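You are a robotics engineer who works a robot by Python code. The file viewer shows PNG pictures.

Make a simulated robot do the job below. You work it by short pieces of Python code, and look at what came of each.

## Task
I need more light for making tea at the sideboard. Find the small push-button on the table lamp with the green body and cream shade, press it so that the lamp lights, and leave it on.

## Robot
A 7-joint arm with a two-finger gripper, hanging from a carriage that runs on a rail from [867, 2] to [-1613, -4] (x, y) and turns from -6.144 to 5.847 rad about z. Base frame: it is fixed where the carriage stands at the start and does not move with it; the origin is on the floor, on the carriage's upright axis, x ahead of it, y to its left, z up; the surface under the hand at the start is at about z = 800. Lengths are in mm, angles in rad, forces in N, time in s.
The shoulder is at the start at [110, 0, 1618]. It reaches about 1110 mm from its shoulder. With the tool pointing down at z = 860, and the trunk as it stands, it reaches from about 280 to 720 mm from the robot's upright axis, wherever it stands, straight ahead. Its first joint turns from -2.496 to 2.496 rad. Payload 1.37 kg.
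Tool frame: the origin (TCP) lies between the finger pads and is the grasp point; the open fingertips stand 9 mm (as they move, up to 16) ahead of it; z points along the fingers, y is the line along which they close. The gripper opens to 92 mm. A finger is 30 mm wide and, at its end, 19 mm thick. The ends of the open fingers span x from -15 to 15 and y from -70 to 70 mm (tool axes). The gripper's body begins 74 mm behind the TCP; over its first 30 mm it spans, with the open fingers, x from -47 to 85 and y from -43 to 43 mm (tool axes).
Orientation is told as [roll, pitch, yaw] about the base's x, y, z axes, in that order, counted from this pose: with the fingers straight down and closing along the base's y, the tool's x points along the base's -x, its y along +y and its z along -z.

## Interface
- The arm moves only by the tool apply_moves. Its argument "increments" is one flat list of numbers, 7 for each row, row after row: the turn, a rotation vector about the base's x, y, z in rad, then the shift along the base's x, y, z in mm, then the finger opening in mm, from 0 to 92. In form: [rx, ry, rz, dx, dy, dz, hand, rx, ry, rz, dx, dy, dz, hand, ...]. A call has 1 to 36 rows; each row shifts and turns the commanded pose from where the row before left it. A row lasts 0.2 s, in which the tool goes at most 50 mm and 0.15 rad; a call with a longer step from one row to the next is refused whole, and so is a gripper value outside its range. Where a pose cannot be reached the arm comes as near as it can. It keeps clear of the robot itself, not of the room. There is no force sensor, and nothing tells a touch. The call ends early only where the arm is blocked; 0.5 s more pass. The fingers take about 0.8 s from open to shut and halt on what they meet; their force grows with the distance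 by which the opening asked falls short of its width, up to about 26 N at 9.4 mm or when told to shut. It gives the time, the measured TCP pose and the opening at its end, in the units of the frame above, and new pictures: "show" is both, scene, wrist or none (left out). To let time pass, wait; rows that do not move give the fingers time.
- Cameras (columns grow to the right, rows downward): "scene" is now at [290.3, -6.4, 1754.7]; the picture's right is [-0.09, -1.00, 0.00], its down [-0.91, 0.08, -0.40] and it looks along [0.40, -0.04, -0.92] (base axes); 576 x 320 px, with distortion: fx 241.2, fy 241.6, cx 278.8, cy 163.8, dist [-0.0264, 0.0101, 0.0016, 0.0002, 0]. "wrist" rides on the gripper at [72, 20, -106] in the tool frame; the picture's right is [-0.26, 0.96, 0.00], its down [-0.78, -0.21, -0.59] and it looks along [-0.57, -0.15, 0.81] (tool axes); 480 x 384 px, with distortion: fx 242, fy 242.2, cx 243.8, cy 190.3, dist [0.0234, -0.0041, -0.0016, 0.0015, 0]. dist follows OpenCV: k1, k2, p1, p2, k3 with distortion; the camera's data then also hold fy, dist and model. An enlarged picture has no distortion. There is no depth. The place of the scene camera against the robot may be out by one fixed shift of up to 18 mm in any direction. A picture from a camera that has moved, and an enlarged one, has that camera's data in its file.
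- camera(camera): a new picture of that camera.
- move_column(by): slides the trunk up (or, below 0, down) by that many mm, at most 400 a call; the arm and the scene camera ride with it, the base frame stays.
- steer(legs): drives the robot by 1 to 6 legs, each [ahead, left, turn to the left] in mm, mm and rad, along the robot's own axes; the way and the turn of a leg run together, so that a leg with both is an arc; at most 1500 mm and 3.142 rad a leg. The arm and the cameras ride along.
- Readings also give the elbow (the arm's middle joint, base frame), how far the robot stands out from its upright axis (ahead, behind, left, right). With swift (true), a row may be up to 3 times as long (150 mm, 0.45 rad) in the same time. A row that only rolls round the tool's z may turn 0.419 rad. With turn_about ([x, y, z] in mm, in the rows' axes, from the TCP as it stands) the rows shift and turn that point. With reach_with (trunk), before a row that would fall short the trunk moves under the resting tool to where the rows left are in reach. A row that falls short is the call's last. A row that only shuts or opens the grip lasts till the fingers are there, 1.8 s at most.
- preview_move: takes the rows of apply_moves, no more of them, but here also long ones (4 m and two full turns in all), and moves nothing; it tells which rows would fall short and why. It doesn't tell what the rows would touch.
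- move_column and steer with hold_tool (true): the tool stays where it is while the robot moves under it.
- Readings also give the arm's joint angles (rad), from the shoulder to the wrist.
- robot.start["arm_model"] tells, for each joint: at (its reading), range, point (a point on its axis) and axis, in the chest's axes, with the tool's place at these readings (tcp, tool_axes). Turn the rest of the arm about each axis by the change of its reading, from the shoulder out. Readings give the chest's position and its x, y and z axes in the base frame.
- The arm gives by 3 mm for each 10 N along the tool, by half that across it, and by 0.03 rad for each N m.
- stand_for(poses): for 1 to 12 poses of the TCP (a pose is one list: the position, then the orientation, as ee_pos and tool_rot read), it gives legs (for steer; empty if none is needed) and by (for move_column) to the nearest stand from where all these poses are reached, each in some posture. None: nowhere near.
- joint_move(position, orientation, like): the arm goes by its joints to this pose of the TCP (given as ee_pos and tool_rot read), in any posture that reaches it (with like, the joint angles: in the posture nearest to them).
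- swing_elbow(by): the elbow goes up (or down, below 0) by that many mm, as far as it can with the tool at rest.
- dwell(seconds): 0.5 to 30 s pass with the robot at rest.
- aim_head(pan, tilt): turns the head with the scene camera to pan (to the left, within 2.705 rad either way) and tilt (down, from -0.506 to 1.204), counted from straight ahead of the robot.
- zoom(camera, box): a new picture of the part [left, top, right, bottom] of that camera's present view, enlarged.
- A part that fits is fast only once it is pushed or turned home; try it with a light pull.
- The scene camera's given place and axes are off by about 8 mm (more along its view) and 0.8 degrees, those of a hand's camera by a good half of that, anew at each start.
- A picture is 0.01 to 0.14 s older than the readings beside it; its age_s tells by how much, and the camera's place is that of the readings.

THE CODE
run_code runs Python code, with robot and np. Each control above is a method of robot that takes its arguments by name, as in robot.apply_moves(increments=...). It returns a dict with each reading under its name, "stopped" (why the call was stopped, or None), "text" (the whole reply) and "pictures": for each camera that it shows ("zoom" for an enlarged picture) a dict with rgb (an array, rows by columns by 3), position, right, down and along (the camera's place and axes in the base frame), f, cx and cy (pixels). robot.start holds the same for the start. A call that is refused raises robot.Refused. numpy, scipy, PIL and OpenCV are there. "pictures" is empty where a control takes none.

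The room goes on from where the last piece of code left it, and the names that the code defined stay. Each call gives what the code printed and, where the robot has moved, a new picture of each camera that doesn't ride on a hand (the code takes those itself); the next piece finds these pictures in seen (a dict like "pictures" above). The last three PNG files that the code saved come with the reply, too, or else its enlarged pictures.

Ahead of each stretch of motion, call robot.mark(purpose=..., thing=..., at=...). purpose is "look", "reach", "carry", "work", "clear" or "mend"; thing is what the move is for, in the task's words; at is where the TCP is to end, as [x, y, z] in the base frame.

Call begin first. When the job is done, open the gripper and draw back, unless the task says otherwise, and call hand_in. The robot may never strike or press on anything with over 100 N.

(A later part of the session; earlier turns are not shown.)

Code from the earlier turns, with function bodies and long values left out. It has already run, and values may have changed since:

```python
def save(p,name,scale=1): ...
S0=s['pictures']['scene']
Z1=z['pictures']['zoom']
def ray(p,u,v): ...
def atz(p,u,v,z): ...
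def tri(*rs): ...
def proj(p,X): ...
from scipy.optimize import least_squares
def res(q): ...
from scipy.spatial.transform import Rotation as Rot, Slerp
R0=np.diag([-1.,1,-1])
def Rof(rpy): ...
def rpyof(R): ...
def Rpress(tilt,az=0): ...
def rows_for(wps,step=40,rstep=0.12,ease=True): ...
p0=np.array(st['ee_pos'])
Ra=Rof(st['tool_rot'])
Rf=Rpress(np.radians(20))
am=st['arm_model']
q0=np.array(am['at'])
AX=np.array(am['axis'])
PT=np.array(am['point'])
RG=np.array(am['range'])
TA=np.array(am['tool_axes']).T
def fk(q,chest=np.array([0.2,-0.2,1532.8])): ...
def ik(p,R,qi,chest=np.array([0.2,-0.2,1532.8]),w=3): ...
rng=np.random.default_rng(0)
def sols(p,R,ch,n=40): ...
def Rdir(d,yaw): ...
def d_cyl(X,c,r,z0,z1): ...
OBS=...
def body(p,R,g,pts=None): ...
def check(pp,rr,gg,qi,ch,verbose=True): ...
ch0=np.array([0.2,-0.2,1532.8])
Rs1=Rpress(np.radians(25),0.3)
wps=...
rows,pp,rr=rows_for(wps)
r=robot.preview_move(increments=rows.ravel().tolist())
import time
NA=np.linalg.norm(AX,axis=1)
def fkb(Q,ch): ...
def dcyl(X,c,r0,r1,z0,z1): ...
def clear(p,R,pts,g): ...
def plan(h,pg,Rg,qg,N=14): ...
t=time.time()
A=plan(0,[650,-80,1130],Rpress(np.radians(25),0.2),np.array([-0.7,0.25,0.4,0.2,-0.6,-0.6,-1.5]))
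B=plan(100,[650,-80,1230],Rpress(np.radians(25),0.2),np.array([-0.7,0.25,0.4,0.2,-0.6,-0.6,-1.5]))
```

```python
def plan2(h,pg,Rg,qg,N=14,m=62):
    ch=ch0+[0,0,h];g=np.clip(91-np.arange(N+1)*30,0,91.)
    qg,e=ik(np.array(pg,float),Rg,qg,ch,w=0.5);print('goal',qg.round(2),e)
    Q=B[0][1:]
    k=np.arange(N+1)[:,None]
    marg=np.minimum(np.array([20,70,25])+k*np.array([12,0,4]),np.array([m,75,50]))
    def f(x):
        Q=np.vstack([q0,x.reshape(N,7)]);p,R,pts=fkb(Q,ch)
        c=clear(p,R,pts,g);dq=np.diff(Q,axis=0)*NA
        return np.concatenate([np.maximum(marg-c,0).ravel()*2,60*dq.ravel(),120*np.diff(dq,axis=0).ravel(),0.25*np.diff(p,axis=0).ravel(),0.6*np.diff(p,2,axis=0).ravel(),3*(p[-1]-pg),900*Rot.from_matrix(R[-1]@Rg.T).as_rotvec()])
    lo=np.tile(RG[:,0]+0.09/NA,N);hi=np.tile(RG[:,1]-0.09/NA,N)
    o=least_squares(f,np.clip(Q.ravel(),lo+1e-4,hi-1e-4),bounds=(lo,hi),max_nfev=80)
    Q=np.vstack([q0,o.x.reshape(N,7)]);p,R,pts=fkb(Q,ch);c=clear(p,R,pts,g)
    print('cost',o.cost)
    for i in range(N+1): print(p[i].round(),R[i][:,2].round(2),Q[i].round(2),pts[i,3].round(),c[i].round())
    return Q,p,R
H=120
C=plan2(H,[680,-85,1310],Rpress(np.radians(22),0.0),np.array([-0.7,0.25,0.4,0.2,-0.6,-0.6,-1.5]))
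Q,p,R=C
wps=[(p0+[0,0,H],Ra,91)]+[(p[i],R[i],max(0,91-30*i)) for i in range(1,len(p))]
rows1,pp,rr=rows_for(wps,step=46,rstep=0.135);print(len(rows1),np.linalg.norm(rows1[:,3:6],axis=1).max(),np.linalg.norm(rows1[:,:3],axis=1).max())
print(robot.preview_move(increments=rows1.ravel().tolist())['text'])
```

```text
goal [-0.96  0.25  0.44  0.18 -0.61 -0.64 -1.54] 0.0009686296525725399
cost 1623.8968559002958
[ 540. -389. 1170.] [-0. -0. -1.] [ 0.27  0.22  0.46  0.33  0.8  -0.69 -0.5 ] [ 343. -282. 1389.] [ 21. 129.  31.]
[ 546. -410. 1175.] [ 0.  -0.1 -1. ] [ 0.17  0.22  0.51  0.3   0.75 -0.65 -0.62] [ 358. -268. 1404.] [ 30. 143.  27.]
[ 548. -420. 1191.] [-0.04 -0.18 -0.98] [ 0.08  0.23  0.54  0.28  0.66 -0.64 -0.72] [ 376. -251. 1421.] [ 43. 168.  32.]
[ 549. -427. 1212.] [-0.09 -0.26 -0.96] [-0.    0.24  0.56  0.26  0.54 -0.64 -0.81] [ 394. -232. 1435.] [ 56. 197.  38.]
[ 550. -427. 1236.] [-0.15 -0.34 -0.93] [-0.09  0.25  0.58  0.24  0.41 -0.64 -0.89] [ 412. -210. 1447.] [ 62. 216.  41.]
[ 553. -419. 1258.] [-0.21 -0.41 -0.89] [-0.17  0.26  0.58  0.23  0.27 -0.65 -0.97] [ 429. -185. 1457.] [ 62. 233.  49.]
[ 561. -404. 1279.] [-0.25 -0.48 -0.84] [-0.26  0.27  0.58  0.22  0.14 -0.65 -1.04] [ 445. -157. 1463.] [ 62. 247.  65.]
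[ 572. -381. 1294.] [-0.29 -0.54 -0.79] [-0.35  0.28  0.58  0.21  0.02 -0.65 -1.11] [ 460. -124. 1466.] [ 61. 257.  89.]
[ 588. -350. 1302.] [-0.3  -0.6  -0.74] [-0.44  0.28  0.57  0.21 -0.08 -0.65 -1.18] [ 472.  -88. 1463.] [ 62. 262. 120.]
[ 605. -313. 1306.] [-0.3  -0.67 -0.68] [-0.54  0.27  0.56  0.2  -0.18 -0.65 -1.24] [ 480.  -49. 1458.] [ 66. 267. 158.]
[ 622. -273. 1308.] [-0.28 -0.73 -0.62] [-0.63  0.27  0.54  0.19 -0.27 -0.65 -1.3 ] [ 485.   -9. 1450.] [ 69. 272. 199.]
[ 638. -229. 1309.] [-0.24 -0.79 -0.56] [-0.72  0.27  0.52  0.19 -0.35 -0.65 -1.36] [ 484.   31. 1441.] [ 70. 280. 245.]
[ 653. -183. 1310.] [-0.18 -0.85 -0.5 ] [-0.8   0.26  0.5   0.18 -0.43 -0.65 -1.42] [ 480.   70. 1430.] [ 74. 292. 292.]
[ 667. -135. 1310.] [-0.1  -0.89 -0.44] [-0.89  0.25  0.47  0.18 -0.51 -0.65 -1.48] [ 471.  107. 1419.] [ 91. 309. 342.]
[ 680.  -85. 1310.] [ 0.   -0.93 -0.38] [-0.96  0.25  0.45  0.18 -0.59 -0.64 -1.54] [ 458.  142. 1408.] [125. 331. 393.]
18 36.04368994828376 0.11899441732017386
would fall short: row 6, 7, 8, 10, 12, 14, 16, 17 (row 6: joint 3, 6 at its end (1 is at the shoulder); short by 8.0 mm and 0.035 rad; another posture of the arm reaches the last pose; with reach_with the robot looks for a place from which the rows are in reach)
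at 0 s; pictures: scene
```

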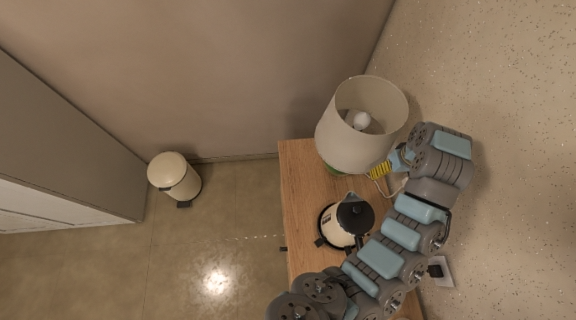

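```python
def plan3(h,pg,Rg,qg,Qi,N=14,m=60,jm=0.3):
    ch=ch0+[0,0,h];g=np.clip(91-np.arange(N+1)*30,0,91.)
    k=np.arange(N+1)[:,None]
    marg=np.minimum(np.array([20,70,30])+k*np.array([12,0,5]),np.array([m,75,55]))
    JM=np.minimum(k*0.08,jm)/NA
    def f(x):
        Q=np.vstack([q0,x.reshape(N,7)]);p,R,pts=fkb(Q,ch)
        c=clear(p,R,pts,g);dq=np.diff(Q,axis=0)*NA
        lim=(np.maximum(RG[:,0]+JM-Q,0)+np.maximum(Q-RG[:,1]+JM,0))*NA
        return np.concatenate([400*lim.ravel(),np.maximum(marg-c,0).ravel()*2,60*dq.ravel(),120*np.diff(dq,axis=0).ravel(),0.25*np.diff(p,axis=0).ravel(),0.6*np.diff(p,2,axis=0).ravel(),3*(p[-1]-pg),900*Rot.from_matrix(R[-1]@Rg.T).as_rotvec()])
    o=least_squares(f,Qi[1:].ravel(),max_nfev=80)
    Q=np.vstack([q0,o.x.reshape(N,7)]);p,R,pts=fkb(Q,ch);c=clear(p,R,pts,g)
    print('cost',o.cost)
    for i in range(N+1): print(p[i].round(),R[i][:,2].round(2),Q[i].round(2),pts[i,3].round(),c[i].round())
    wps=[(p0+[0,0,h],Ra,91)]+[(p[i],R[i],max(0,91-30*i)) for i in range(1,len(p))]
    rows,pp,rr=rows_for(wps,step=46,rstep=0.135);print(len(rows),np.linalg.norm(rows[:,3:6],axis=1).max(),np.linalg.norm(rows[:,:3],axis=1).max())
    print(robot.preview_move(increments=rows.ravel().tolist())['text'])
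    return Q,p,R,rows
H=128
C1=plan3(H,[680,-90,1300],Rpress(np.radians(22),0.0),None,C[0])
C2=plan3(H,[680,-90,1300],Rpress(np.radians(22),0.0),None,B[0])
```

```text
cost 2239.4884105032297
[ 540. -389. 1178.] [-0. -0. -1.] [ 0.27  0.22  0.46  0.33  0.8  -0.69 -0.5 ] [ 343. -282. 1397.] [ 22. 136.  31.]
[ 543. -405. 1179.] [-0.05 -0.08 -1.  ] [ 0.15  0.23  0.49  0.28  0.66 -0.66 -0.6 ] [ 372. -261. 1416.] [ 30. 145.  31.]
[ 544. -416. 1190.] [-0.1  -0.15 -0.98] [ 0.06  0.26  0.5   0.23  0.51 -0.63 -0.7 ] [ 399. -239. 1438.] [ 41. 165.  36.]
[ 547. -422. 1207.] [-0.12 -0.21 -0.97] [ 0.    0.29  0.5   0.19  0.36 -0.6  -0.79] [ 421. -220. 1462.] [ 52. 191.  42.]
[ 547. -421. 1223.] [-0.17 -0.26 -0.95] [-0.04  0.32  0.48  0.16  0.2  -0.59 -0.89] [ 440. -202. 1482.] [ 58. 202.  46.]
[ 547. -415. 1245.] [-0.22 -0.3  -0.93] [-0.09  0.34  0.48  0.14  0.06 -0.58 -0.98] [ 455. -183. 1501.] [ 58. 218.  53.]
[ 554. -403. 1270.] [-0.25 -0.36 -0.9 ] [-0.16  0.36  0.48  0.13 -0.05 -0.58 -1.06] [ 468. -160. 1516.] [ 59. 237.  65.]
[ 569. -381. 1289.] [-0.26 -0.42 -0.87] [-0.24  0.37  0.48  0.13 -0.14 -0.58 -1.13] [ 480. -130. 1526.] [ 59. 252.  87.]
[ 588. -349. 1299.] [-0.27 -0.48 -0.83] [-0.34  0.37  0.48  0.12 -0.22 -0.58 -1.19] [ 490.  -94. 1528.] [ 59. 260. 120.]
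[ 607. -311. 1301.] [-0.27 -0.55 -0.79] [-0.45  0.36  0.48  0.12 -0.28 -0.58 -1.24] [ 498.  -52. 1521.] [ 61. 262. 160.]
[ 624. -268. 1300.] [-0.25 -0.63 -0.73] [-0.56  0.35  0.48  0.12 -0.34 -0.58 -1.29] [ 501.   -7. 1510.] [ 61. 266. 204.]
[ 640. -225. 1299.] [-0.22 -0.72 -0.66] [-0.67  0.34  0.47  0.11 -0.4  -0.58 -1.34] [ 499.   39. 1495.] [ 60. 272. 249.]
[ 654. -180. 1298.] [-0.16 -0.8  -0.58] [-0.76  0.32  0.45  0.11 -0.49 -0.58 -1.37] [ 493.   83. 1478.] [ 63. 283. 295.]
[ 667. -136. 1298.] [-0.09 -0.87 -0.48] [-0.84  0.31  0.42  0.11 -0.59 -0.58 -1.39] [ 482.  123. 1460.] [ 81. 300. 341.]
[ 678.  -91. 1300.] [ 0.01 -0.93 -0.38] [-0.91  0.29  0.38  0.11 -0.71 -0.58 -1.4 ] [ 468.  160. 1441.] [115. 320. 387.]
18 30.971799693056468 0.12047091787218196
would fall short: row 6, 7, 8, 10, 12, 14, 16 (row 6: joint 3, 6 at its end (1 is at the shoulder); short by 25.0 mm and 0.105 rad; another posture of the arm reaches the last pose; with reach_with the robot looks for a place from which the rows are in reach)
cost 2154.265819257118
[ 540. -389. 1178.] [-0. -0. -1.] [ 0.27  0.22  0.46  0.33  0.8  -0.69 -0.5 ] [ 343. -282. 1397.] [ 22. 136.  31.]
[ 539. -405. 1181.] [-0.1  -0.08 -0.99] [ 0.13  0.24  0.48  0.26  0.58 -0.66 -0.56] [ 385. -252. 1423.] [ 30. 146.  32.]
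[ 533. -413. 1195.] [-0.18 -0.16 -0.97] [ 0.03  0.28  0.49  0.2   0.38 -0.63 -0.62] [ 417. -225. 1450.] [ 43. 164.  39.]
[ 528. -413. 1214.] [-0.24 -0.23 -0.94] [-0.05  0.31  0.49  0.16  0.19 -0.6  -0.68] [ 440. -200. 1477.] [ 55. 186.  53.]
[ 525. -403. 1231.] [-0.3  -0.29 -0.91] [-0.12  0.34  0.48  0.13  0.02 -0.58 -0.75] [ 459. -174. 1497.] [ 62. 196.  64.]
[ 524. -385. 1247.] [-0.36 -0.34 -0.87] [-0.19  0.35  0.47  0.1  -0.11 -0.57 -0.82] [ 474. -146. 1512.] [ 62. 203.  83.]
[ 526. -360. 1262.] [-0.41 -0.39 -0.82] [-0.28  0.37  0.47  0.08 -0.22 -0.57 -0.89] [ 486. -114. 1522.] [ 60. 212. 108.]
[ 532. -331. 1276.] [-0.45 -0.45 -0.77] [-0.38  0.37  0.48  0.07 -0.31 -0.58 -0.96] [ 495.  -77. 1527.] [ 60. 221. 138.]
[ 543. -297. 1287.] [-0.46 -0.53 -0.71] [-0.49  0.37  0.48  0.06 -0.39 -0.58 -1.02] [ 500.  -35. 1527.] [ 59. 231. 172.]
[ 559. -262. 1293.] [-0.44 -0.62 -0.65] [-0.6   0.36  0.48  0.05 -0.44 -0.58 -1.09] [ 502.    9. 1520.] [ 60. 240. 209.]
[ 580. -225. 1297.] [-0.39 -0.71 -0.59] [-0.7   0.35  0.47  0.05 -0.49 -0.58 -1.15] [ 499.   51. 1509.] [ 63. 249. 246.]
[ 602. -190. 1299.] [-0.31 -0.79 -0.53] [-0.79  0.34  0.46  0.06 -0.54 -0.58 -1.21] [ 493.   88. 1496.] [ 67. 262. 284.]
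[ 627. -156. 1300.] [-0.22 -0.85 -0.48] [-0.84  0.33  0.44  0.07 -0.59 -0.58 -1.27] [ 485.  118. 1480.] [ 75. 278. 319.]
[ 653. -123. 1300.] [-0.11 -0.9  -0.42] [-0.88  0.31  0.4   0.08 -0.66 -0.58 -1.33] [ 478.  143. 1463.] [ 91. 298. 354.]
[ 679.  -90. 1300.] [ 0.   -0.93 -0.38] [-0.89  0.3   0.36  0.1  -0.74 -0.58 -1.38] [ 471.  161. 1445.] [115. 321. 388.]
19 32.71030847253758 0.1241091147582381
would fall short: row 5, 6, 7, 8, 9, 10, 12 (row 5: joint 3, 6 at its end (1 is at the shoulder); short by 12.0 mm and 0.052 rad; another posture of the arm reaches the last pose; with reach_with the robot looks for a place from which the rows are in reach)
at 0 s; pictures: scene
```

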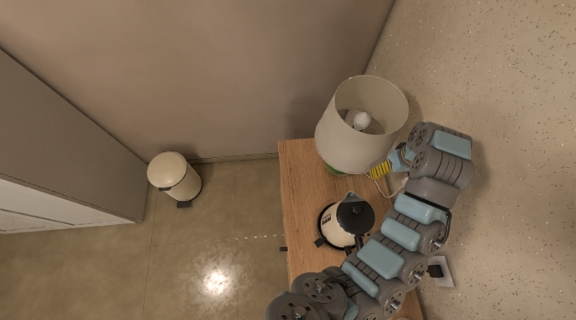

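```python
def mk(p,R,step=46,rstep=0.135):
    wps=[(p[0],Ra,91)]+[(p[i],R[i],max(0,91-30*i)) for i in range(1,len(p))]
    return rows_for(wps,step=step,rstep=rstep)
for nm,X in[('A',A),('B',B)]:
    rows,pp,rr=mk(X[1],X[2]);print(nm,len(rows),robot.preview_move(increments=rows.ravel().tolist())['text'])
H=128
def trial(wl,h=H,step=42,rstep=0.125,verbose=False):
    wps=[(p0+[0,0,h],Ra,91)]+wl
    rows,pp,rr=rows_for(wps,step=step,rstep=rstep)
    print(len(rows),np.linalg.norm(rows[:,3:6],axis=1).max().round(),np.linalg.norm(rows[:,:3],axis=1).max().round(3),robot.preview_move(increments=rows.ravel().tolist())['text'])
    if verbose: check(pp,rr,np.r_[91,rows[:,6]],q0,ch0+[0,0,h])
    return rows,pp,rr
Rg=Rpress(np.radians(22),0)
T=trial([([480,-385,1140],Rdir([-0.18,0,-1],0.1),40),([430,-320,1120],Rdir([-0.3,-0.1,-1],0.35),0),([470,-200,1130],Rdir([-0.3,-0.4,-1],0.8),0),([560,-110,1200],Rdir([-0.2,-0.8,-0.7],1.25),0),([680,-90,1300],Rg,0)],verbose=True)
```

```text
A 26 would fall short: row 5, 6, 7, 8, 9, 10, 11, 12, 22, 23, 24, 25 (row 5: joint 3, 6 at its end (1 is at the shoulder); short by 33.0 mm and 0.105 rad; another posture of the arm reaches the last pose; with reach_with the robot looks for a place from which the rows are in reach)
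B 22 would fall short: row 4, 5, 6, 7, 8, 9, 10, 11, 12, 13, 15, 18 (row 4: joint 3, 6 at its end (1 is at the shoulder); short by 4.0 mm and 0.017 rad; another posture of the arm reaches the last pose; with reach_with the robot looks for a place from which the rows are in reach)
20 40.0 0.111 would fall short: row 5, 6, 7, 8, 9, 10, 11, 12, 13, 14, 15, 16, 17, 18, 19, 20 (row 5: joint 3, 6 at its end (1 is at the shoulder); short by 18.0 mm and 0.052 rad; another posture of the arm reaches the last pose; with reach_with the robot looks for a place from which the rows are in reach)
0 [ 540. -389. 1178.] [ 0.25  0.22  0.48  0.32  0.82 -0.68 -0.51] 0.0 [ 344. -280. 1401.] {'shade': 22, 'kettle': 130, 'wall': 21, 'board': 360}
1 [ 525. -389. 1168.] [ 0.23  0.21  0.5   0.32  0.84 -0.68 -0.54] 0.0 [ 339. -279. 1398.] {'shade': 36, 'kettle': 118, 'wall': 20, 'board': 350}
2 [ 499. -387. 1151.] [ 0.19  0.18  0.53  0.31  0.87 -0.68 -0.59] 0.0 [ 332. -275. 1394.] {'shade': 38, 'kettle': 98, 'wall': 22, 'board': 333}
3 [ 472. -382. 1137.] [ 0.14  0.16  0.58  0.31  0.92 -0.68 -0.65] 0.0 [ 324. -269. 1391.] {'shade': 46, 'kettle': 82, 'wall': 29, 'board': 319}
4 [ 446. -359. 1126.] [ 0.14  0.11  0.63  0.35  1.08 -0.68 -0.58] 5.7 [ 295. -272. 1383.] {'shade': 54, 'kettle': 69, 'wall': 58, 'board': 308}
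5 [ 431. -327. 1120.] [ 0.16  0.08  0.63  0.4   1.13 -0.68 -0.51] 22.7 [ 277. -273. 1368.] {'shade': 43, 'kettle': 63, 'wall': 93, 'board': 303}
6 [ 432. -299. 1120.] [ 0.13  0.06  0.63  0.43  1.15 -0.68 -0.47] 34.0 [ 276. -268. 1360.] {'shade': 35, 'kettle': 63, 'wall': 129, 'board': 303}
7 [ 439. -270. 1122.] [ 0.08  0.05  0.63  0.45  1.14 -0.68 -0.43] 44.1 [ 283. -258. 1355.] {'shade': 31, 'kettle': 64, 'wall': 151, 'board': 304}
8 [ 450. -241. 1124.] [ 0.    0.04  0.63  0.46  1.12 -0.68 -0.42] 53.7 [ 298. -244. 1351.] {'shade': 30, 'kettle': 66, 'wall': 166, 'board': 306}
9 [ 462. -215. 1128.] [-0.09  0.04  0.63  0.46  1.09 -0.68 -0.44] 62.4 [ 317. -225. 1348.] {'shade': 33, 'kettle': 70, 'wall': 184, 'board': 310}
10 [ 474. -192. 1132.] [-0.22  0.03  0.63  0.44  1.03 -0.68 -0.49] 71.8 [ 341. -198. 1345.] {'shade': 36, 'kettle': 74, 'wall': 212, 'board': 314}
11 [ 488. -172. 1140.] [-0.71  0.09  0.63  0.23  0.67 -0.68 -0.92] 77.5 [ 429.  -47. 1372.] {'shade': 47, 'kettle': 82, 'wall': 293, 'board': 321}
12 [ 503. -152. 1152.] [-1.01  0.25  0.63 -0.05  0.15 -0.42 -1.25] 0.2 [ 459.   97. 1472.] {'shade': 92, 'kettle': 99, 'wall': 320, 'board': 333}
13 [ 521. -134. 1167.] [-1.07  0.25  0.62 -0.03  0.07 -0.44 -1.22] 0.0 [ 452.  123. 1468.] {'shade': 94, 'kettle': 121, 'wall': 339, 'board': 348}
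14 [ 540. -120. 1183.] [-1.12  0.25  0.6  -0.01 -0.01 -0.47 -1.21] 0.0 [ 446.  141. 1463.] {'shade': 95, 'kettle': 146, 'wall': 354, 'board': 365}
15 [ 560. -110. 1200.] [-1.14  0.25  0.59  0.01 -0.09 -0.49 -1.22] 0.0 [ 443.  154. 1458.] {'shade': 94, 'kettle': 171, 'wall': 364, 'board': 382}
16 [ 584. -103. 1219.] [-1.14  0.25  0.57  0.03 -0.18 -0.52 -1.24] 0.0 [ 442.  160. 1451.] {'shade': 93, 'kettle': 198, 'wall': 372, 'board': 401}
17 [ 611.  -97. 1242.] [-1.11  0.25  0.54  0.06 -0.29 -0.55 -1.28] 0.0 [ 444.  162. 1443.] {'shade': 92, 'kettle': 230, 'wall': 379, 'board': 424}
18 [ 641.  -92. 1267.] [-1.05  0.26  0.49  0.1  -0.43 -0.58 -1.35] 0.0 [ 450.  159. 1435.] {'shade': 98, 'kettle': 265, 'wall': 384, 'board': 449}
19 [ 667.  -90. 1289.] [-0.97  0.26  0.44  0.13 -0.57 -0.6  -1.42] 0.0 [ 459.  153. 1427.] {'shade': 108, 'kettle': 296, 'wall': 387, 'board': 471}
20 [ 680.  -90. 1300.] [-0.92  0.27  0.4   0.15 -0.66 -0.61 -1.46] 0.0 [ 464.  150. 1422.] {'shade': 115, 'kettle': 312, 'wall': 388, 'board': 483}
at 0 s; pictures: scene
```

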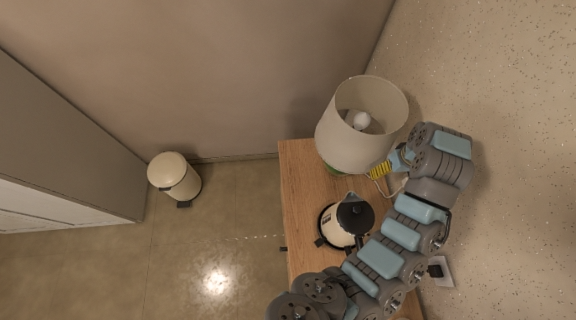

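```python
def nullv(Q,ch):
    p,R,_=fkb(Q,ch);J=np.zeros((len(Q),6,7))
    for j in range(7):
        Q2=Q.copy();Q2[:,j]+=1e-5;p2,R2,_=fkb(Q2,ch)
        J[:,:3,j]=(p2-p)/1e-5/300;J[:,3:,j]=Rot.from_matrix(R2@R.transpose(0,2,1)).as_rotvec()/1e-5
    n=np.linalg.svd(J)[2][:,-1,:]
    return n*np.sign(n[:,0:1])
def plan4(h,pg,Rg,Qi,N=14,m=55,jm=0.15,wn=600,met=np.ones(7),show=True):
    ch=ch0+[0,0,h];g=np.clip(91-np.arange(N+1)*30,0,91.)
    k=np.arange(N+1)[:,None]
    marg=np.minimum(np.array([20,70,30])+k*np.array([10,0,5]),np.array([m,75,50]))
    JM=np.minimum(k*0.06,jm)/NA
    Q=Qi.copy()
    for it in range(3):
        nv=nullv((Q[1:]+Q[:-1])/2,ch)*met;nv/=np.linalg.norm(nv,axis=1)[:,None]
        def f(x):
            Q=np.vstack([q0,x.reshape(N,7)]);p,R,pts=fkb(Q,ch)
            c=clear(p,R,pts,g);dq=np.diff(Q,axis=0)*NA
            lim=(np.maximum(RG[:,0]+JM-Q,0)+np.maximum(Q-RG[:,1]+JM,0))*NA
            return np.concatenate([wn*(nv*np.diff(Q,axis=0)*met).sum(1),400*lim.ravel(),np.maximum(marg-c,0).ravel()*2,60*dq.ravel(),120*np.diff(dq,axis=0).ravel(),0.25*np.diff(p,axis=0).ravel(),0.6*np.diff(p,2,axis=0).ravel(),3*(p[-1]-pg),900*Rot.from_matrix(R[-1]@Rg.T).as_rotvec()])
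        o=least_squares(f,Q[1:].ravel(),max_nfev=25)
        Q=np.vstack([q0,o.x.reshape(N,7)])
    p,R,pts=fkb(Q,ch);c=clear(p,R,pts,g)
    print('cost',o.cost)
    if show:
        for i in range(N+1): print(p[i].round(),R[i][:,2].round(2),Q[i].round(2),pts[i,3].round(),c[i].round())
    p[0]=p0+[0,0,h]
    rows,pp,rr=mk(p,R);print(len(rows),robot.preview_move(increments=rows.ravel().tolist())['text'])
    return Q,p,R,rows
for nm,X in[('C',C),('C1',C1),('C2',C2)]:
    rows,pp,rr=mk(X[1],X[2],26,0.075);print(nm,len(rows),robot.preview_move(increments=rows.ravel().tolist())['text'])
D1=plan4(H,[680,-90,1300],Rg,C[0])
D2=plan4(H,[680,-90,1300],Rg,C[0],met=NA)
```

```text
C 31 would fall short: row 10, 11, 12, 13, 16 (row 10: joint 3, 6 at its end (1 is at the shoulder); short by 7.0 mm and 0.035 rad; another posture of the arm reaches the last pose; with reach_with the robot looks for a place from which the rows are in reach)
C1 31 would fall short: row 9, 10, 11, 13, 16 (row 9: joint 3, 6 at its end (1 is at the shoulder); short by 8.0 mm and 0.035 rad; another posture of the arm reaches the last pose; with reach_with the robot looks for a place from which the rows are in reach)
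C2 34 would fall short: row 8, 9, 10, 11, 12, 13, 14, 16, 19 (row 8: joint 3, 6 at its end (1 is at the shoulder); short by 7.0 mm and 0.035 rad; another posture of the arm reaches the last pose; with reach_with the robot looks for a place from which the rows are in reach)
cost 5200.429985598583
[ 540. -389. 1178.] [-0. -0. -1.] [ 0.27  0.22  0.46  0.33  0.8  -0.69 -0.5 ] [ 343. -282. 1397.] [ 22. 136.  31.]
[ 534. -407. 1178.] [-0.18 -0.14 -0.97] [ 0.1   0.25  0.46  0.26  0.43 -0.67 -0.44] [ 400. -238. 1418.] [ 26. 142.  31.]
[ 530. -418. 1191.] [-0.26 -0.21 -0.94] [ 0.07  0.28  0.42  0.22  0.2  -0.64 -0.21] [ 427. -220. 1437.] [ 37. 164.  38.]
[ 531. -420. 1209.] [-0.28 -0.25 -0.93] [ 0.03  0.3   0.42  0.2   0.11 -0.63  0.  ] [ 440. -208. 1454.] [ 51. 188.  44.]
[ 535. -417. 1232.] [-0.3  -0.3  -0.91] [-0.04  0.31  0.45  0.18  0.05 -0.63  0.13] [ 450. -192. 1470.] [ 59. 208.  51.]
[ 543. -407. 1257.] [-0.31 -0.35 -0.88] [-0.13  0.32  0.48  0.18  0.01 -0.63  0.17] [ 459. -170. 1482.] [ 55. 228.  65.]
[ 555. -391. 1279.] [-0.32 -0.42 -0.85] [-0.24  0.32  0.51  0.17 -0.04 -0.63  0.14] [ 467. -143. 1490.] [ 54. 244.  81.]
[ 570. -366. 1294.] [-0.31 -0.48 -0.82] [-0.34  0.32  0.54  0.17 -0.07 -0.63  0.06] [ 474. -112. 1493.] [ 54. 255. 105.]
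[ 589. -335. 1300.] [-0.3  -0.55 -0.78] [-0.45  0.31  0.55  0.17 -0.11 -0.63 -0.07] [ 480.  -78. 1489.] [ 56. 259. 135.]
[ 608. -300. 1301.] [-0.28 -0.61 -0.74] [-0.55  0.29  0.56  0.17 -0.14 -0.63 -0.24] [ 484.  -43. 1481.] [ 57. 261. 170.]
[ 626. -261. 1300.] [-0.25 -0.68 -0.69] [-0.65  0.28  0.56  0.17 -0.17 -0.63 -0.44] [ 485.   -7. 1470.] [ 55. 264. 209.]
[ 642. -221. 1299.] [-0.2  -0.74 -0.64] [-0.75  0.26  0.55  0.18 -0.21 -0.63 -0.66] [ 481.   30. 1457.] [ 55. 271. 250.]
[ 655. -179. 1298.] [-0.13 -0.81 -0.57] [-0.85  0.25  0.55  0.18 -0.25 -0.63 -0.92] [ 473.   65. 1443.] [ 61. 282. 294.]
[ 666. -136. 1298.] [-0.06 -0.87 -0.49] [-0.95  0.23  0.54  0.18 -0.31 -0.63 -1.21] [ 461.   98. 1426.] [ 81. 297. 339.]
[ 673.  -92. 1300.] [ 0.02 -0.92 -0.38] [-1.04  0.21  0.52  0.19 -0.41 -0.64 -1.52] [ 446.  130. 1404.] [114. 317. 385.]
31 would fall short: row 11, 12 (row 11: joint 3, 6 at its end (1 is at the shoulder); short by 31.0 mm and 0.087 rad; another posture of the arm reaches the last pose; with reach_with the robot looks for a place from which the rows are in reach)
cost 5839.569689726554
[ 540. -389. 1178.] [-0. -0. -1.] [ 0.27  0.22  0.46  0.33  0.8  -0.69 -0.5 ] [ 343. -282. 1397.] [ 22. 136.  31.]
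[ 570. -418. 1222.] [-0.01 -0.08 -1.  ] [ 0.23  0.29  0.41  0.27  0.49 -0.67 -0.51] [ 395. -265. 1440.] [ 13. 200.  19.]
[ 617. -421. 1273.] [ 0.03 -0.18 -0.98] [ 0.21  0.34  0.33  0.25  0.23 -0.65 -0.46] [ 435. -242. 1480.] [ 33. 268.  32.]
[ 648. -420. 1303.] [ 0.06 -0.3  -0.95] [ 0.2   0.37  0.27  0.25  0.04 -0.63 -0.4 ] [ 458. -220. 1493.] [ 63. 312.  47.]
[ 668. -410. 1319.] [ 0.06 -0.4  -0.92] [ 0.16  0.37  0.24  0.25 -0.11 -0.63 -0.37] [ 475. -194. 1494.] [ 78. 331.  58.]
[ 681. -391. 1326.] [ 0.03 -0.49 -0.87] [ 0.07  0.36  0.24  0.25 -0.22 -0.62 -0.37] [ 489. -162. 1489.] [ 84. 337.  78.]
[ 691. -365. 1328.] [ 0.01 -0.57 -0.82] [-0.04  0.35  0.26  0.25 -0.32 -0.62 -0.38] [ 500. -127. 1480.] [ 85. 336. 104.]
[ 698. -335. 1326.] [-0.02 -0.63 -0.77] [-0.15  0.34  0.28  0.25 -0.39 -0.62 -0.41] [ 507.  -91. 1469.] [ 82. 331. 134.]
[ 703. -302. 1320.] [-0.03 -0.69 -0.72] [-0.27  0.32  0.31  0.25 -0.43 -0.62 -0.46] [ 508.  -58. 1456.] [ 76. 325. 168.]
[ 707. -268. 1314.] [-0.02 -0.73 -0.68] [-0.38  0.31  0.34  0.25 -0.44 -0.62 -0.53] [ 506.  -26. 1444.] [ 69. 319. 203.]
[ 709. -232. 1308.] [-0.01 -0.77 -0.64] [-0.51  0.29  0.38  0.24 -0.42 -0.63 -0.64] [ 500.    3. 1435.] [ 63. 315. 239.]
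[ 708. -197. 1302.] [ 0.  -0.8 -0.6] [-0.63  0.27  0.42  0.24 -0.4  -0.63 -0.79] [ 491.   33. 1427.] [ 58. 312. 276.]
[ 702. -162. 1299.] [ 0.01 -0.84 -0.55] [-0.76  0.25  0.46  0.23 -0.39 -0.63 -0.99] [ 480.   63. 1419.] [ 65. 311. 313.]
[ 692. -127. 1298.] [ 0.02 -0.88 -0.47] [-0.88  0.23  0.48  0.21 -0.41 -0.63 -1.25] [ 466.   95. 1410.] [ 85. 313. 349.]
[ 676.  -92. 1300.] [ 0.02 -0.92 -0.38] [-1.    0.21  0.49  0.2  -0.46 -0.65 -1.53] [ 450.  128. 1400.] [113. 318. 386.]
24 every row is in reach
at 0 s; pictures: scene
```

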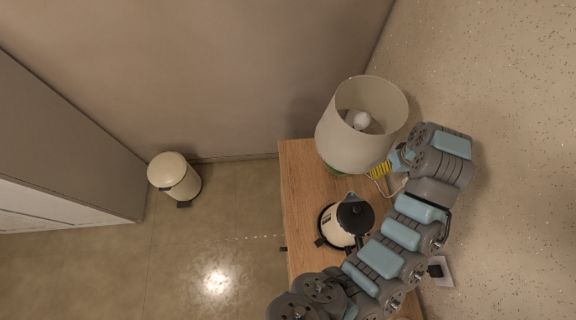

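```python
def atx(p,u,v,x):
    o,d=ray(p,u,v); return o+d*(x-o[0])/d[0]
print('room corner',atx(S0,394,2,1125),atx(S0,366,72,1125))
def evalpath(pp,rr,rows,h):
    ch=ch0+[0,0,h];q=q0.copy();Q=[]
    for i in range(len(pp)):
        q,e=ik(pp[i],rr[i].as_matrix(),q,ch,w=3);Q.append(q)
    Q=np.array(Q);p,R,pts=fkb(Q,ch);c=clear(pp,rr.as_matrix(),pts,np.r_[91,rows[:,6]])
    for i in range(len(pp)): print(i,pp[i].round(),Q[i].round(2),c[i].round())
T=trial([([553,-408,1222],Rdir([0.04,-0.14,-1],0.05),30),([600,-420,1285],Rdir([0.08,-0.28,-1],0.2),0),([668,-390,1322],Rdir([0.05,-0.52,-0.86],0.5),0),([698,-270,1318],Rdir([0,-0.74,-0.67],1.0),0),([682,-90,1300],Rg,0)],step=38,rstep=0.125)
evalpath(T[1],T[2],T[0],H)
```

```text
room corner [1125.         -498.69686277 1207.32028367] [1125.         -508.70746321  868.67419165]
20 37.0 0.114 every row is in reach
0 [ 540. -389. 1178.] [ 0.25  0.22  0.48  0.32  0.82 -0.68 -0.51] [ 22. 136.  31.]
1 [ 542. -395. 1191.] [ 0.23  0.22  0.5   0.33  0.83 -0.68 -0.51] [ 26. 151.  33.]
2 [ 550. -406. 1215.] [ 0.21  0.22  0.53  0.34  0.83 -0.68 -0.51] [ 34. 182.  39.]
3 [ 566. -414. 1246.] [ 0.16  0.24  0.54  0.34  0.78 -0.68 -0.58] [ 37. 220.  44.]
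4 [ 589. -419. 1275.] [ 0.12  0.26  0.53  0.33  0.64 -0.68 -0.69] [ 48. 258.  43.]
5 [ 610. -419. 1292.] [ 0.08  0.28  0.49  0.32  0.48 -0.68 -0.79] [ 58. 283.  46.]
6 [ 632. -413. 1307.] [ 0.04  0.3   0.45  0.31  0.29 -0.67 -0.89] [ 67. 301.  55.]
7 [ 652. -403. 1317.] [-0.01  0.32  0.41  0.3   0.12 -0.66 -0.98] [ 75. 315.  66.]
8 [ 667. -392. 1322.] [-0.06  0.32  0.39  0.3   0.01 -0.65 -1.04] [ 80. 322.  78.]
9 [ 676. -377. 1322.] [-0.1   0.32  0.38  0.29 -0.09 -0.64 -1.11] [ 80. 323.  93.]
10 [ 684. -357. 1321.] [-0.16  0.31  0.37  0.29 -0.17 -0.64 -1.17] [ 79. 322. 114.]
11 [ 690. -333. 1321.] [-0.23  0.3   0.38  0.29 -0.22 -0.64 -1.22] [ 78. 320. 139.]
12 [ 695. -307. 1320.] [-0.31  0.29  0.39  0.29 -0.26 -0.65 -1.27] [ 78. 318. 166.]
13 [ 698. -280. 1318.] [-0.39  0.27  0.41  0.3  -0.28 -0.66 -1.32] [ 77. 316. 194.]
14 [ 698. -253. 1317.] [-0.46  0.25  0.42  0.3  -0.32 -0.67 -1.37] [ 76. 315. 222.]
15 [ 697. -225. 1315.] [-0.54  0.24  0.42  0.3  -0.39 -0.68 -1.42] [ 75. 314. 250.]
16 [ 696. -195. 1312.] [-0.61  0.24  0.41  0.29 -0.45 -0.68 -1.47] [ 72. 314. 281.]
17 [ 693. -164. 1309.] [-0.69  0.23  0.41  0.28 -0.5  -0.68 -1.51] [ 76. 315. 313.]
18 [ 689. -131. 1305.] [-0.78  0.22  0.41  0.26 -0.55 -0.68 -1.54] [ 89. 317. 346.]
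19 [ 685. -104. 1302.] [-0.84  0.22  0.4   0.25 -0.6  -0.68 -1.57] [106. 321. 374.]
20 [ 682.  -90. 1300.] [-0.87  0.22  0.4   0.24 -0.61 -0.68 -1.58] [115. 323. 388.]
at 0 s; pictures: scene
```

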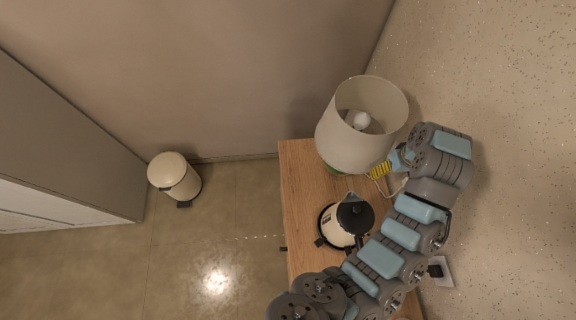

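```python
robot.mark(purpose='reach',thing='push-button on the table lamp',at=[682,-90,900])
r=robot.move_column(by=H);print(r['text'])
pc=np.array(r['ee_pos']);Rc=Rof(r['tool_rot'])
wps=[(pc,Rc,91),([553,-408,1222],Rdir([0.04,-0.14,-1],0.05),30),([600,-420,1285],Rdir([0.08,-0.28,-1],0.2),0),([668,-390,1322],Rdir([0.05,-0.52,-0.86],0.5),0),([698,-270,1318],Rdir([0,-0.74,-0.67],1.0),0),([682,-90,1300],Rg,0)]
rows,pp,rr=rows_for(wps,step=38,rstep=0.125)
pv=robot.preview_move(increments=rows.ravel().tolist())['text'];print(pv)
if r['stopped'] is None and 'every row' in pv and abs(pc[2]-1178)<8:
    r=robot.apply_moves(increments=rows.ravel().tolist(),show='wrist');print(r['text'])
    W1=r['pictures']['wrist'];save(W1,'w.png',2)
```

```text
clock: 2.0
ee_pos: [540.4, -388.9, 1177.2]
tool_rot: [0.001, 0.0, 0.002]
grip_width: 91.5
joint angles: [0.279, 0.218, 0.456, 0.332, 0.791, -0.688, -0.499]
elbow: [343.6, -280.9, 1395.4]
trunk travel left (down, up): [-578.0, 3.0]
robot x, y, heading: [-2.8, -1.0, -0.002]
stands out: [607.0, 140.0, 100.0, 460.0]
chest position: [0.1, -1.3, 1663.2]
chest axes: [[1.0, 0.0, 0.0], [0.0, 1.0, 0.0], [0.0, 0.0, 1.0]]
head pan, tilt: [-0.091, 1.157]
every row is in reach
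clock: 6.4
ee_pos: [682.2, -90.2, 1299.3]
tool_rot: [-0.011, 1.191, 1.56]
grip_width: 0.0
joint angles: [-1.086, 0.222, 0.517, 0.201, -0.473, -0.679, -1.564]
elbow: [455.0, 113.6, 1383.0]
joints allow a turn about the tool's z of: [4.538, -2.269]
trunk travel left (down, up): [-578.0, 3.0]
robot x, y, heading: [-2.8, -1.0, -0.002]
stands out: [735.0, 140.0, 237.0, 110.0]
chest position: [-0.5, -0.2, 1665.1]
chest axes: [[1.0, -0.0002, 0.0], [0.0002, 1.0, -0.0001], [0.0, 0.0001, 1.0]]
head pan, tilt: [-0.091, 1.157]
at 6 s; pictures: scene, w.png
```

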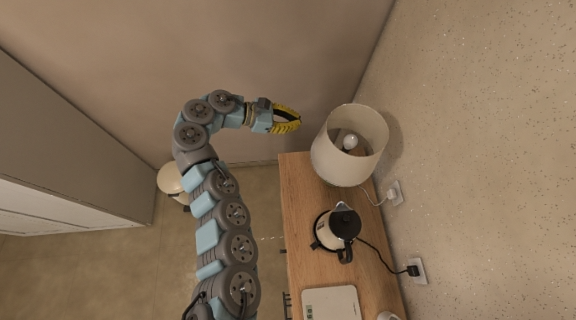

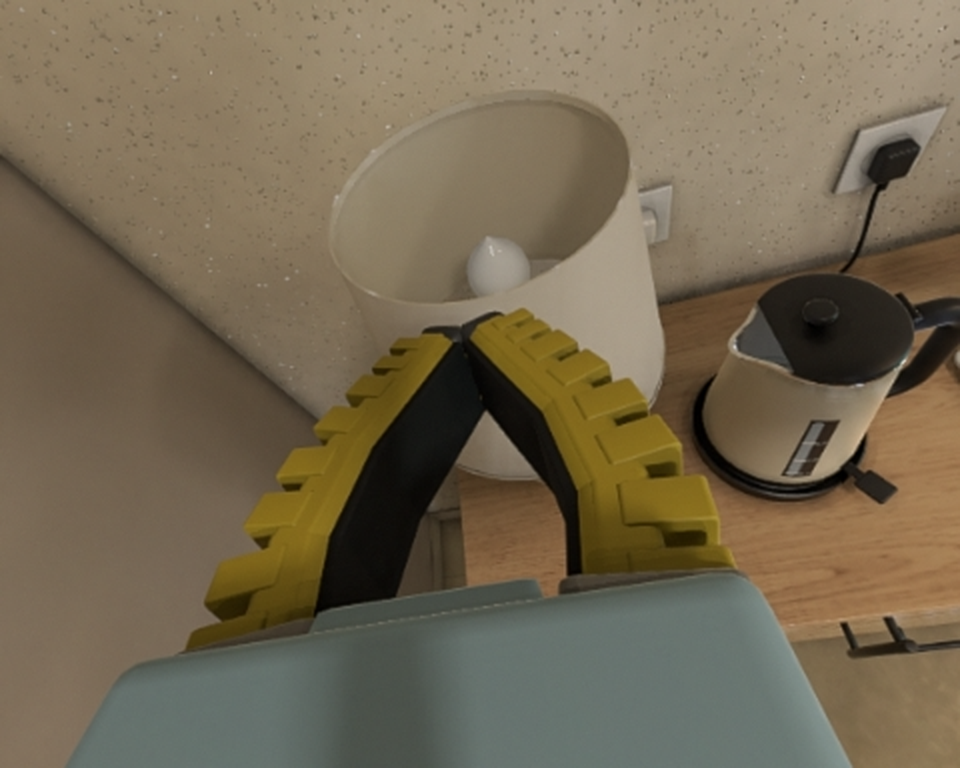

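```python
S1=seen['scene']
r=robot.move_column(by=-400);print(r['text'])
S2=robot.camera(camera='scene')['pictures']['scene']
W2=robot.camera(camera='wrist')['pictures']['wrist'];save(W2,'w.png',2)
u,v=proj(S2,[690,-240,870]);print(u,v)
Z5=robot.zoom(camera='scene',box=[int(u-48),int(v-27),int(u+48),int(v+27)])['pictures']['zoom'];save(Z5,'z5.png',2)
```

```text
clock: 12.3
ee_pos: [680.5, -89.8, 902.2]
tool_rot: [-0.012, 1.19, 1.557]
grip_width: 0.0
joint angles: [-1.075, 0.22, 0.513, 0.206, -0.475, -0.682, -1.569]
elbow: [455.9, 113.5, 982.6]
trunk travel left (down, up): [-182.0, 399.0]
robot x, y, heading: [-2.8, -1.0, -0.002]
stands out: [734.0, 140.0, 236.0, 110.0]
chest position: [0.5, 0.3, 1266.7]
chest axes: [[1.0, 0.0, 0.0], [0.0, 1.0, -0.0001], [0.0, 0.0001, 1.0]]
head pan, tilt: [-0.091, 1.157]
342.93835746919456 119.56573466443297
at 12 s; pictures: scene, w.png, z5.png
```

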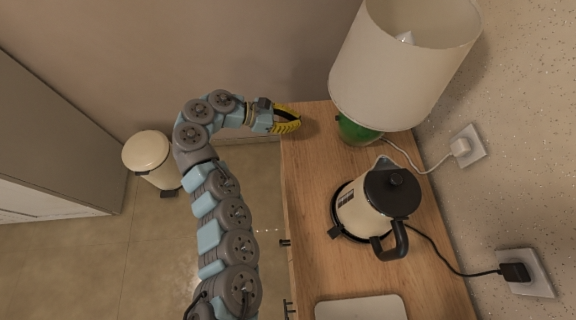

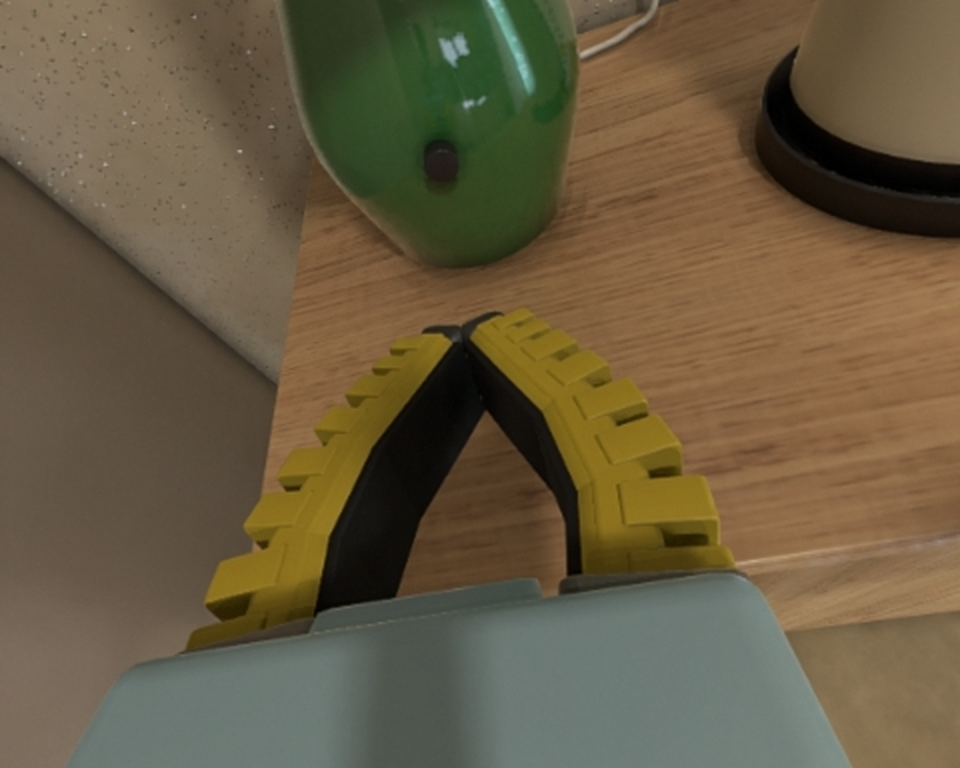

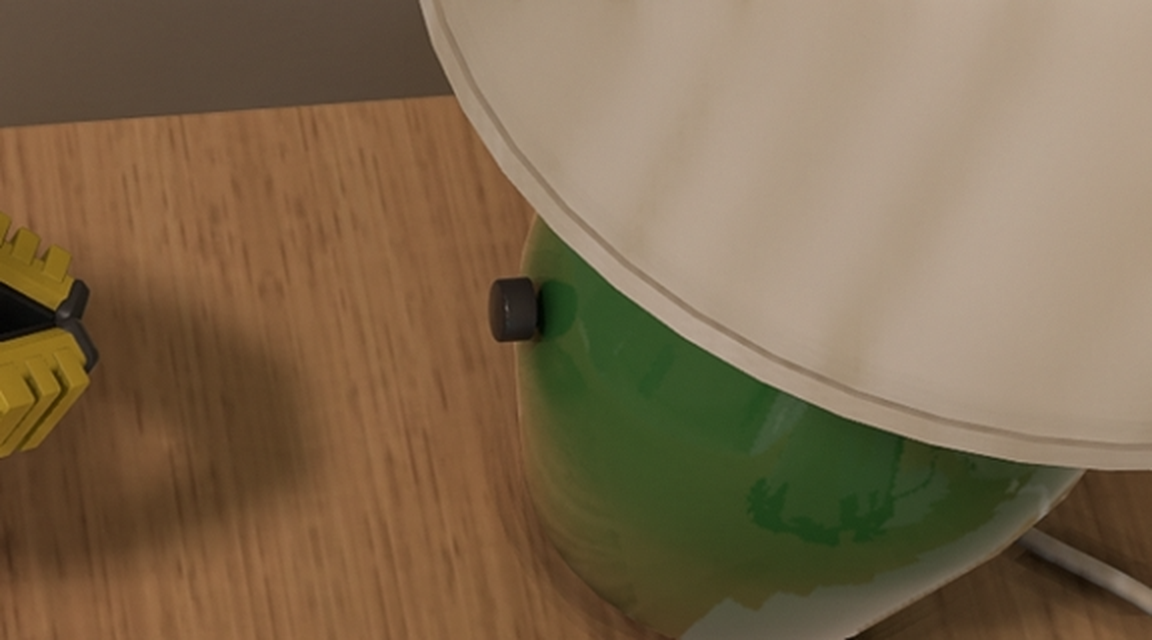

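```python
ZW=robot.zoom(camera='wrist',box=[180,48,260,112])['pictures']['zoom'];save(ZW,'zw.png',2)
ZT=robot.zoom(camera='wrist',box=[192,140,272,204])['pictures']['zoom'];save(ZT,'zt.png',2)
ZS=robot.zoom(camera='scene',box=[262,92,358,146])['pictures']['zoom'];save(ZS,'zs.png',2)
print(tri(ray(Z5,499/2,311/2),ray(W2,441/2,167/2)))
```

```text
(array([ 691.36420489, -215.68375895,  883.03047353]), [np.float64(2.2867337607126923), np.float64(2.2867337607126257)])
at 12 s; pictures: zw.png, zt.png, zs.png
```

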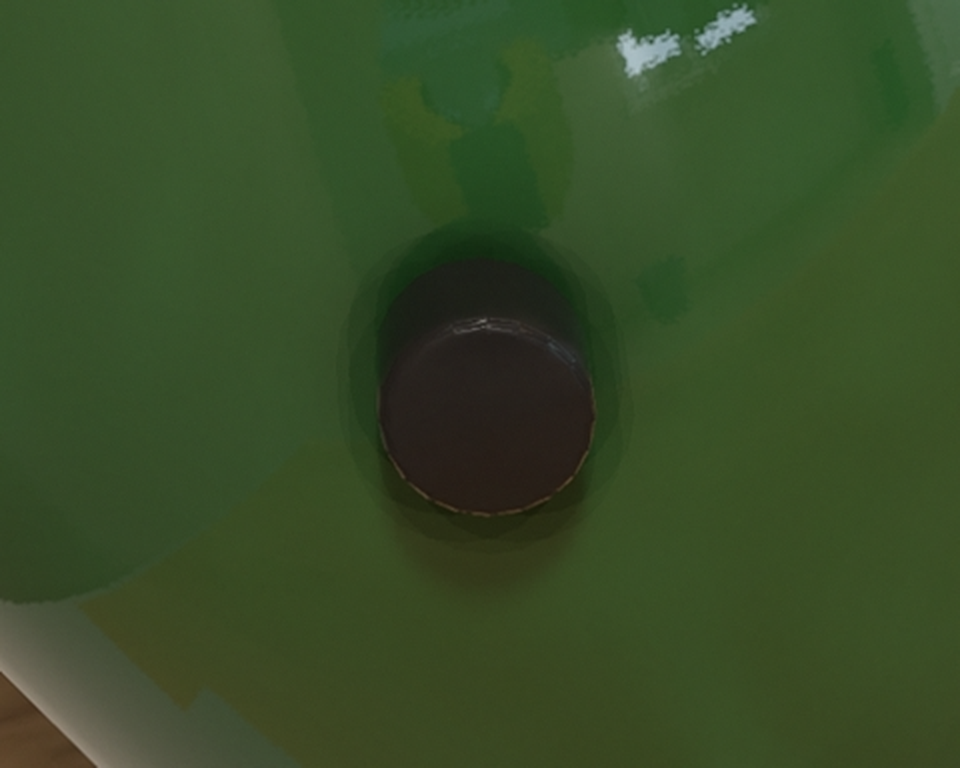

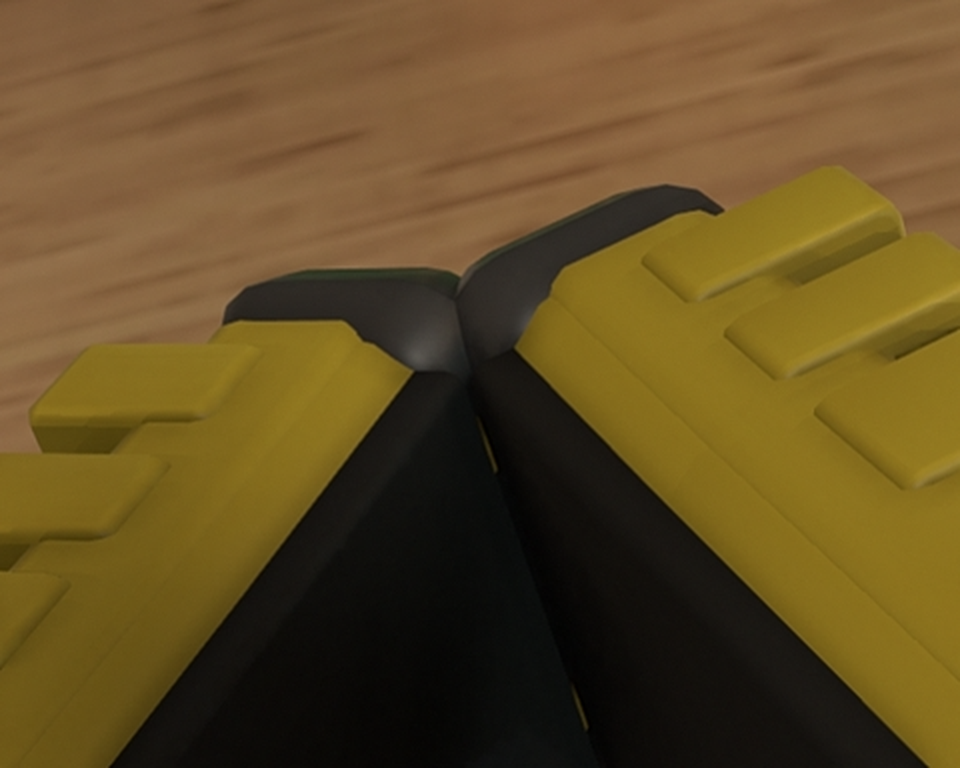

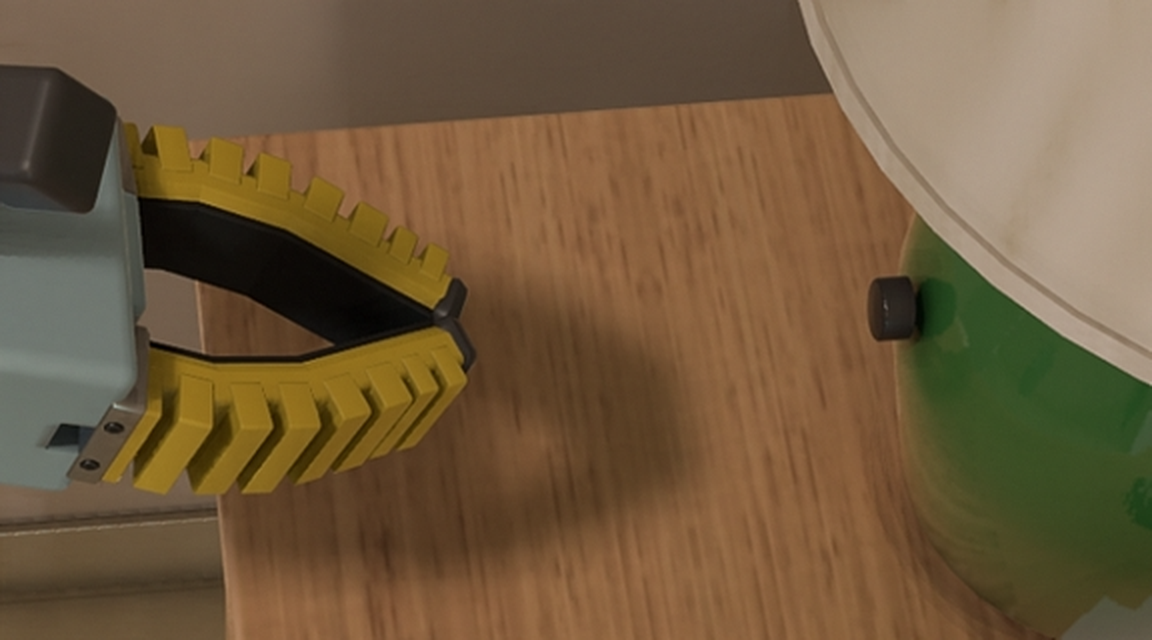

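```python
pc=np.array(r['ee_pos']);Rc=Rof(r['tool_rot'])
Bf,e=tri(ray(ZS,879/2,309/2),ray(ZW,487.5/2,417/2));print('face',Bf,e)
Bb,e=tri(ray(ZS,906/2,307/2),ray(ZW,482/2,355/2));print('back',Bb,e,(Bf-Bb))
print('dia',215/2/ZW['f']*((Bf-ZW['position'])@ZW['along']))
for nm,a,b in[('notch',(444,316),(460,300)),('tipL',(464,286),(290,270)),('tipR',(474,354),(665,186)),('padjoin',(432,317),(468,372))]:
    X,e=tri(ray(ZS,a[0]/2,a[1]/2),ray(ZT,b[0]/2,b[1]/2));print(nm,X.round(1),(Rc.T@(X-pc)).round(1),np.round(e,1))
    o,d=ray(ZT,b[0]/2,b[1]/2);o=Rc.T@(o-pc);d=Rc.T@d
    print('    wrist ray at tool x=15,13',(o+d*(15-o[0])/d[0]).round(1),(o+d*(13-o[0])/d[0]).round(1))
for X in [[0,0,0],[15,0,10],[15,0,16]]: print(X,proj(ZS,pc+Rc@X)*2,proj(ZT,pc+Rc@X)*2)
print(tri(ray(Z1,85,92),ray(ZW,487.5/2,417/2)))
for tilt in(6,10,14):
    Rp=Rpress(np.radians(tilt),-0.05)
    rows,pp,rr=rows_for([(pc,Rc,0),([690,-180,882],Rp,0),([689,-210,880],Rp,0)],step=25)
    print(tilt,robot.preview_move(increments=rows.ravel().tolist())['text'])
```

```text
face [ 691.20476913 -215.6987364   883.52984899] [np.float64(2.155400733590173), np.float64(2.155400733590233)]
back [ 691.00095164 -222.52044274  884.02384634] [np.float64(2.27905823512514), np.float64(2.2790582351251225)] [ 0.20381749  6.82170634 -0.49399736]
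dia 15.794997400221868
notch [ 682.6 -101.7  908.4] [10.2 -2.2  8.7] [2.5 2.5]
    wrist ray at tool x=15,13 [15.  -2.7  3.4] [13.  -3.5  7.1]
tipL [ 691.3 -107.5  907.1] [ 11.1 -10.9  14.6] [2. 2.]
    wrist ray at tool x=15,13 [ 15.  -11.    9.8] [ 13.  -12.   13.7]
tipR [ 673.3 -108.3  904.9] [ 9.4  7.1 16.2] [2.5 2.5]
    wrist ray at tool x=15,13 [15.   6.4  9.2] [13.   5.9 13.1]
padjoin [683.1 -98.8 907.1] [ 7.9 -2.7  6.6] [2.2 2.2]
    wrist ray at tool x=15,13 [15.  -2.1 -2.7] [13.  -2.8  0.8]
[0, 0, 0] [398.91067453 331.99896615] [613.92737337 608.77730676]
[15, 0, 10] [462.52417599 303.57366901] [525.45661622 211.19786044]
[15, 0, 16] [484.52205184 307.1450715 ] [529.13380253 148.48239142]
(array([ 688.116642  , -215.46188893,  882.59974166]), [np.float64(5.285563333665985), np.float64(5.285563333665935)])
6 every row is in reach
10 every row is in reach
14 every row is in reach
at 12 s; pictures: scene
```

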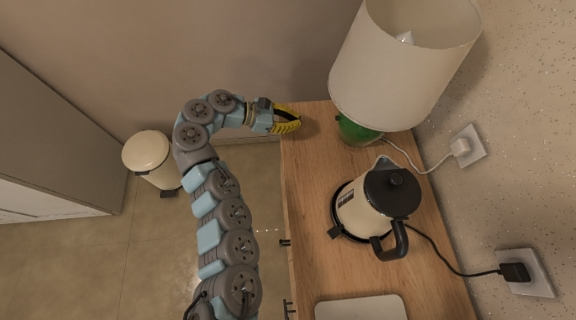

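```python
Rp=Rpress(np.radians(8),-0.03)
tgt=np.array([689,-181,883.])
robot.mark(purpose='reach',thing='push-button on the table lamp',at=tgt.tolist())
rows,pp,rr=rows_for([(pc,Rc,0),([688,-145,887],Rpress(np.radians(11),-0.03),0),(tgt,Rp,0)],step=28,rstep=0.09)
pv=robot.preview_move(increments=rows.ravel().tolist())['text'];print(len(rows),pv)
r=robot.apply_moves(increments=rows.ravel().tolist(),show='wrist');print(r['text'])
W3=r['pictures']['wrist'];save(W3,'w.png',2)
ZT2=robot.zoom(camera='wrist',box=[182,110,282,190])['pictures']['zoom'];save(ZT2,'zt.png',2)
ZS2=robot.zoom(camera='scene',box=[282,92,378,146])['pictures']['zoom'];save(ZS2,'zs.png',2)
```

```text
5 every row is in reach
clock: 13.8
ee_pos: [689.0, -180.2, 883.1]
tool_rot: [0.035, 1.423, 1.58]
grip_width: 0.0
joint angles: [-0.962, 0.271, 0.45, 0.086, -0.826, -0.562, -1.396]
elbow: [474.8, 99.9, 962.1]
joints allow a turn about the tool's z of: [4.538, -2.443]
trunk travel left (down, up): [-182.0, 399.0]
robot x, y, heading: [-2.8, -1.0, -0.002]
stands out: [756.0, 140.0, 191.0, 197.0]
chest position: [0.5, 0.5, 1267.1]
chest axes: [[1.0, 0.0, 0.0], [0.0, 1.0, 0.0001], [0.0, -0.0001, 1.0]]
head pan, tilt: [-0.091, 1.157]
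at 14 s; pictures: scene, w.png, zt.png, zs.png
```

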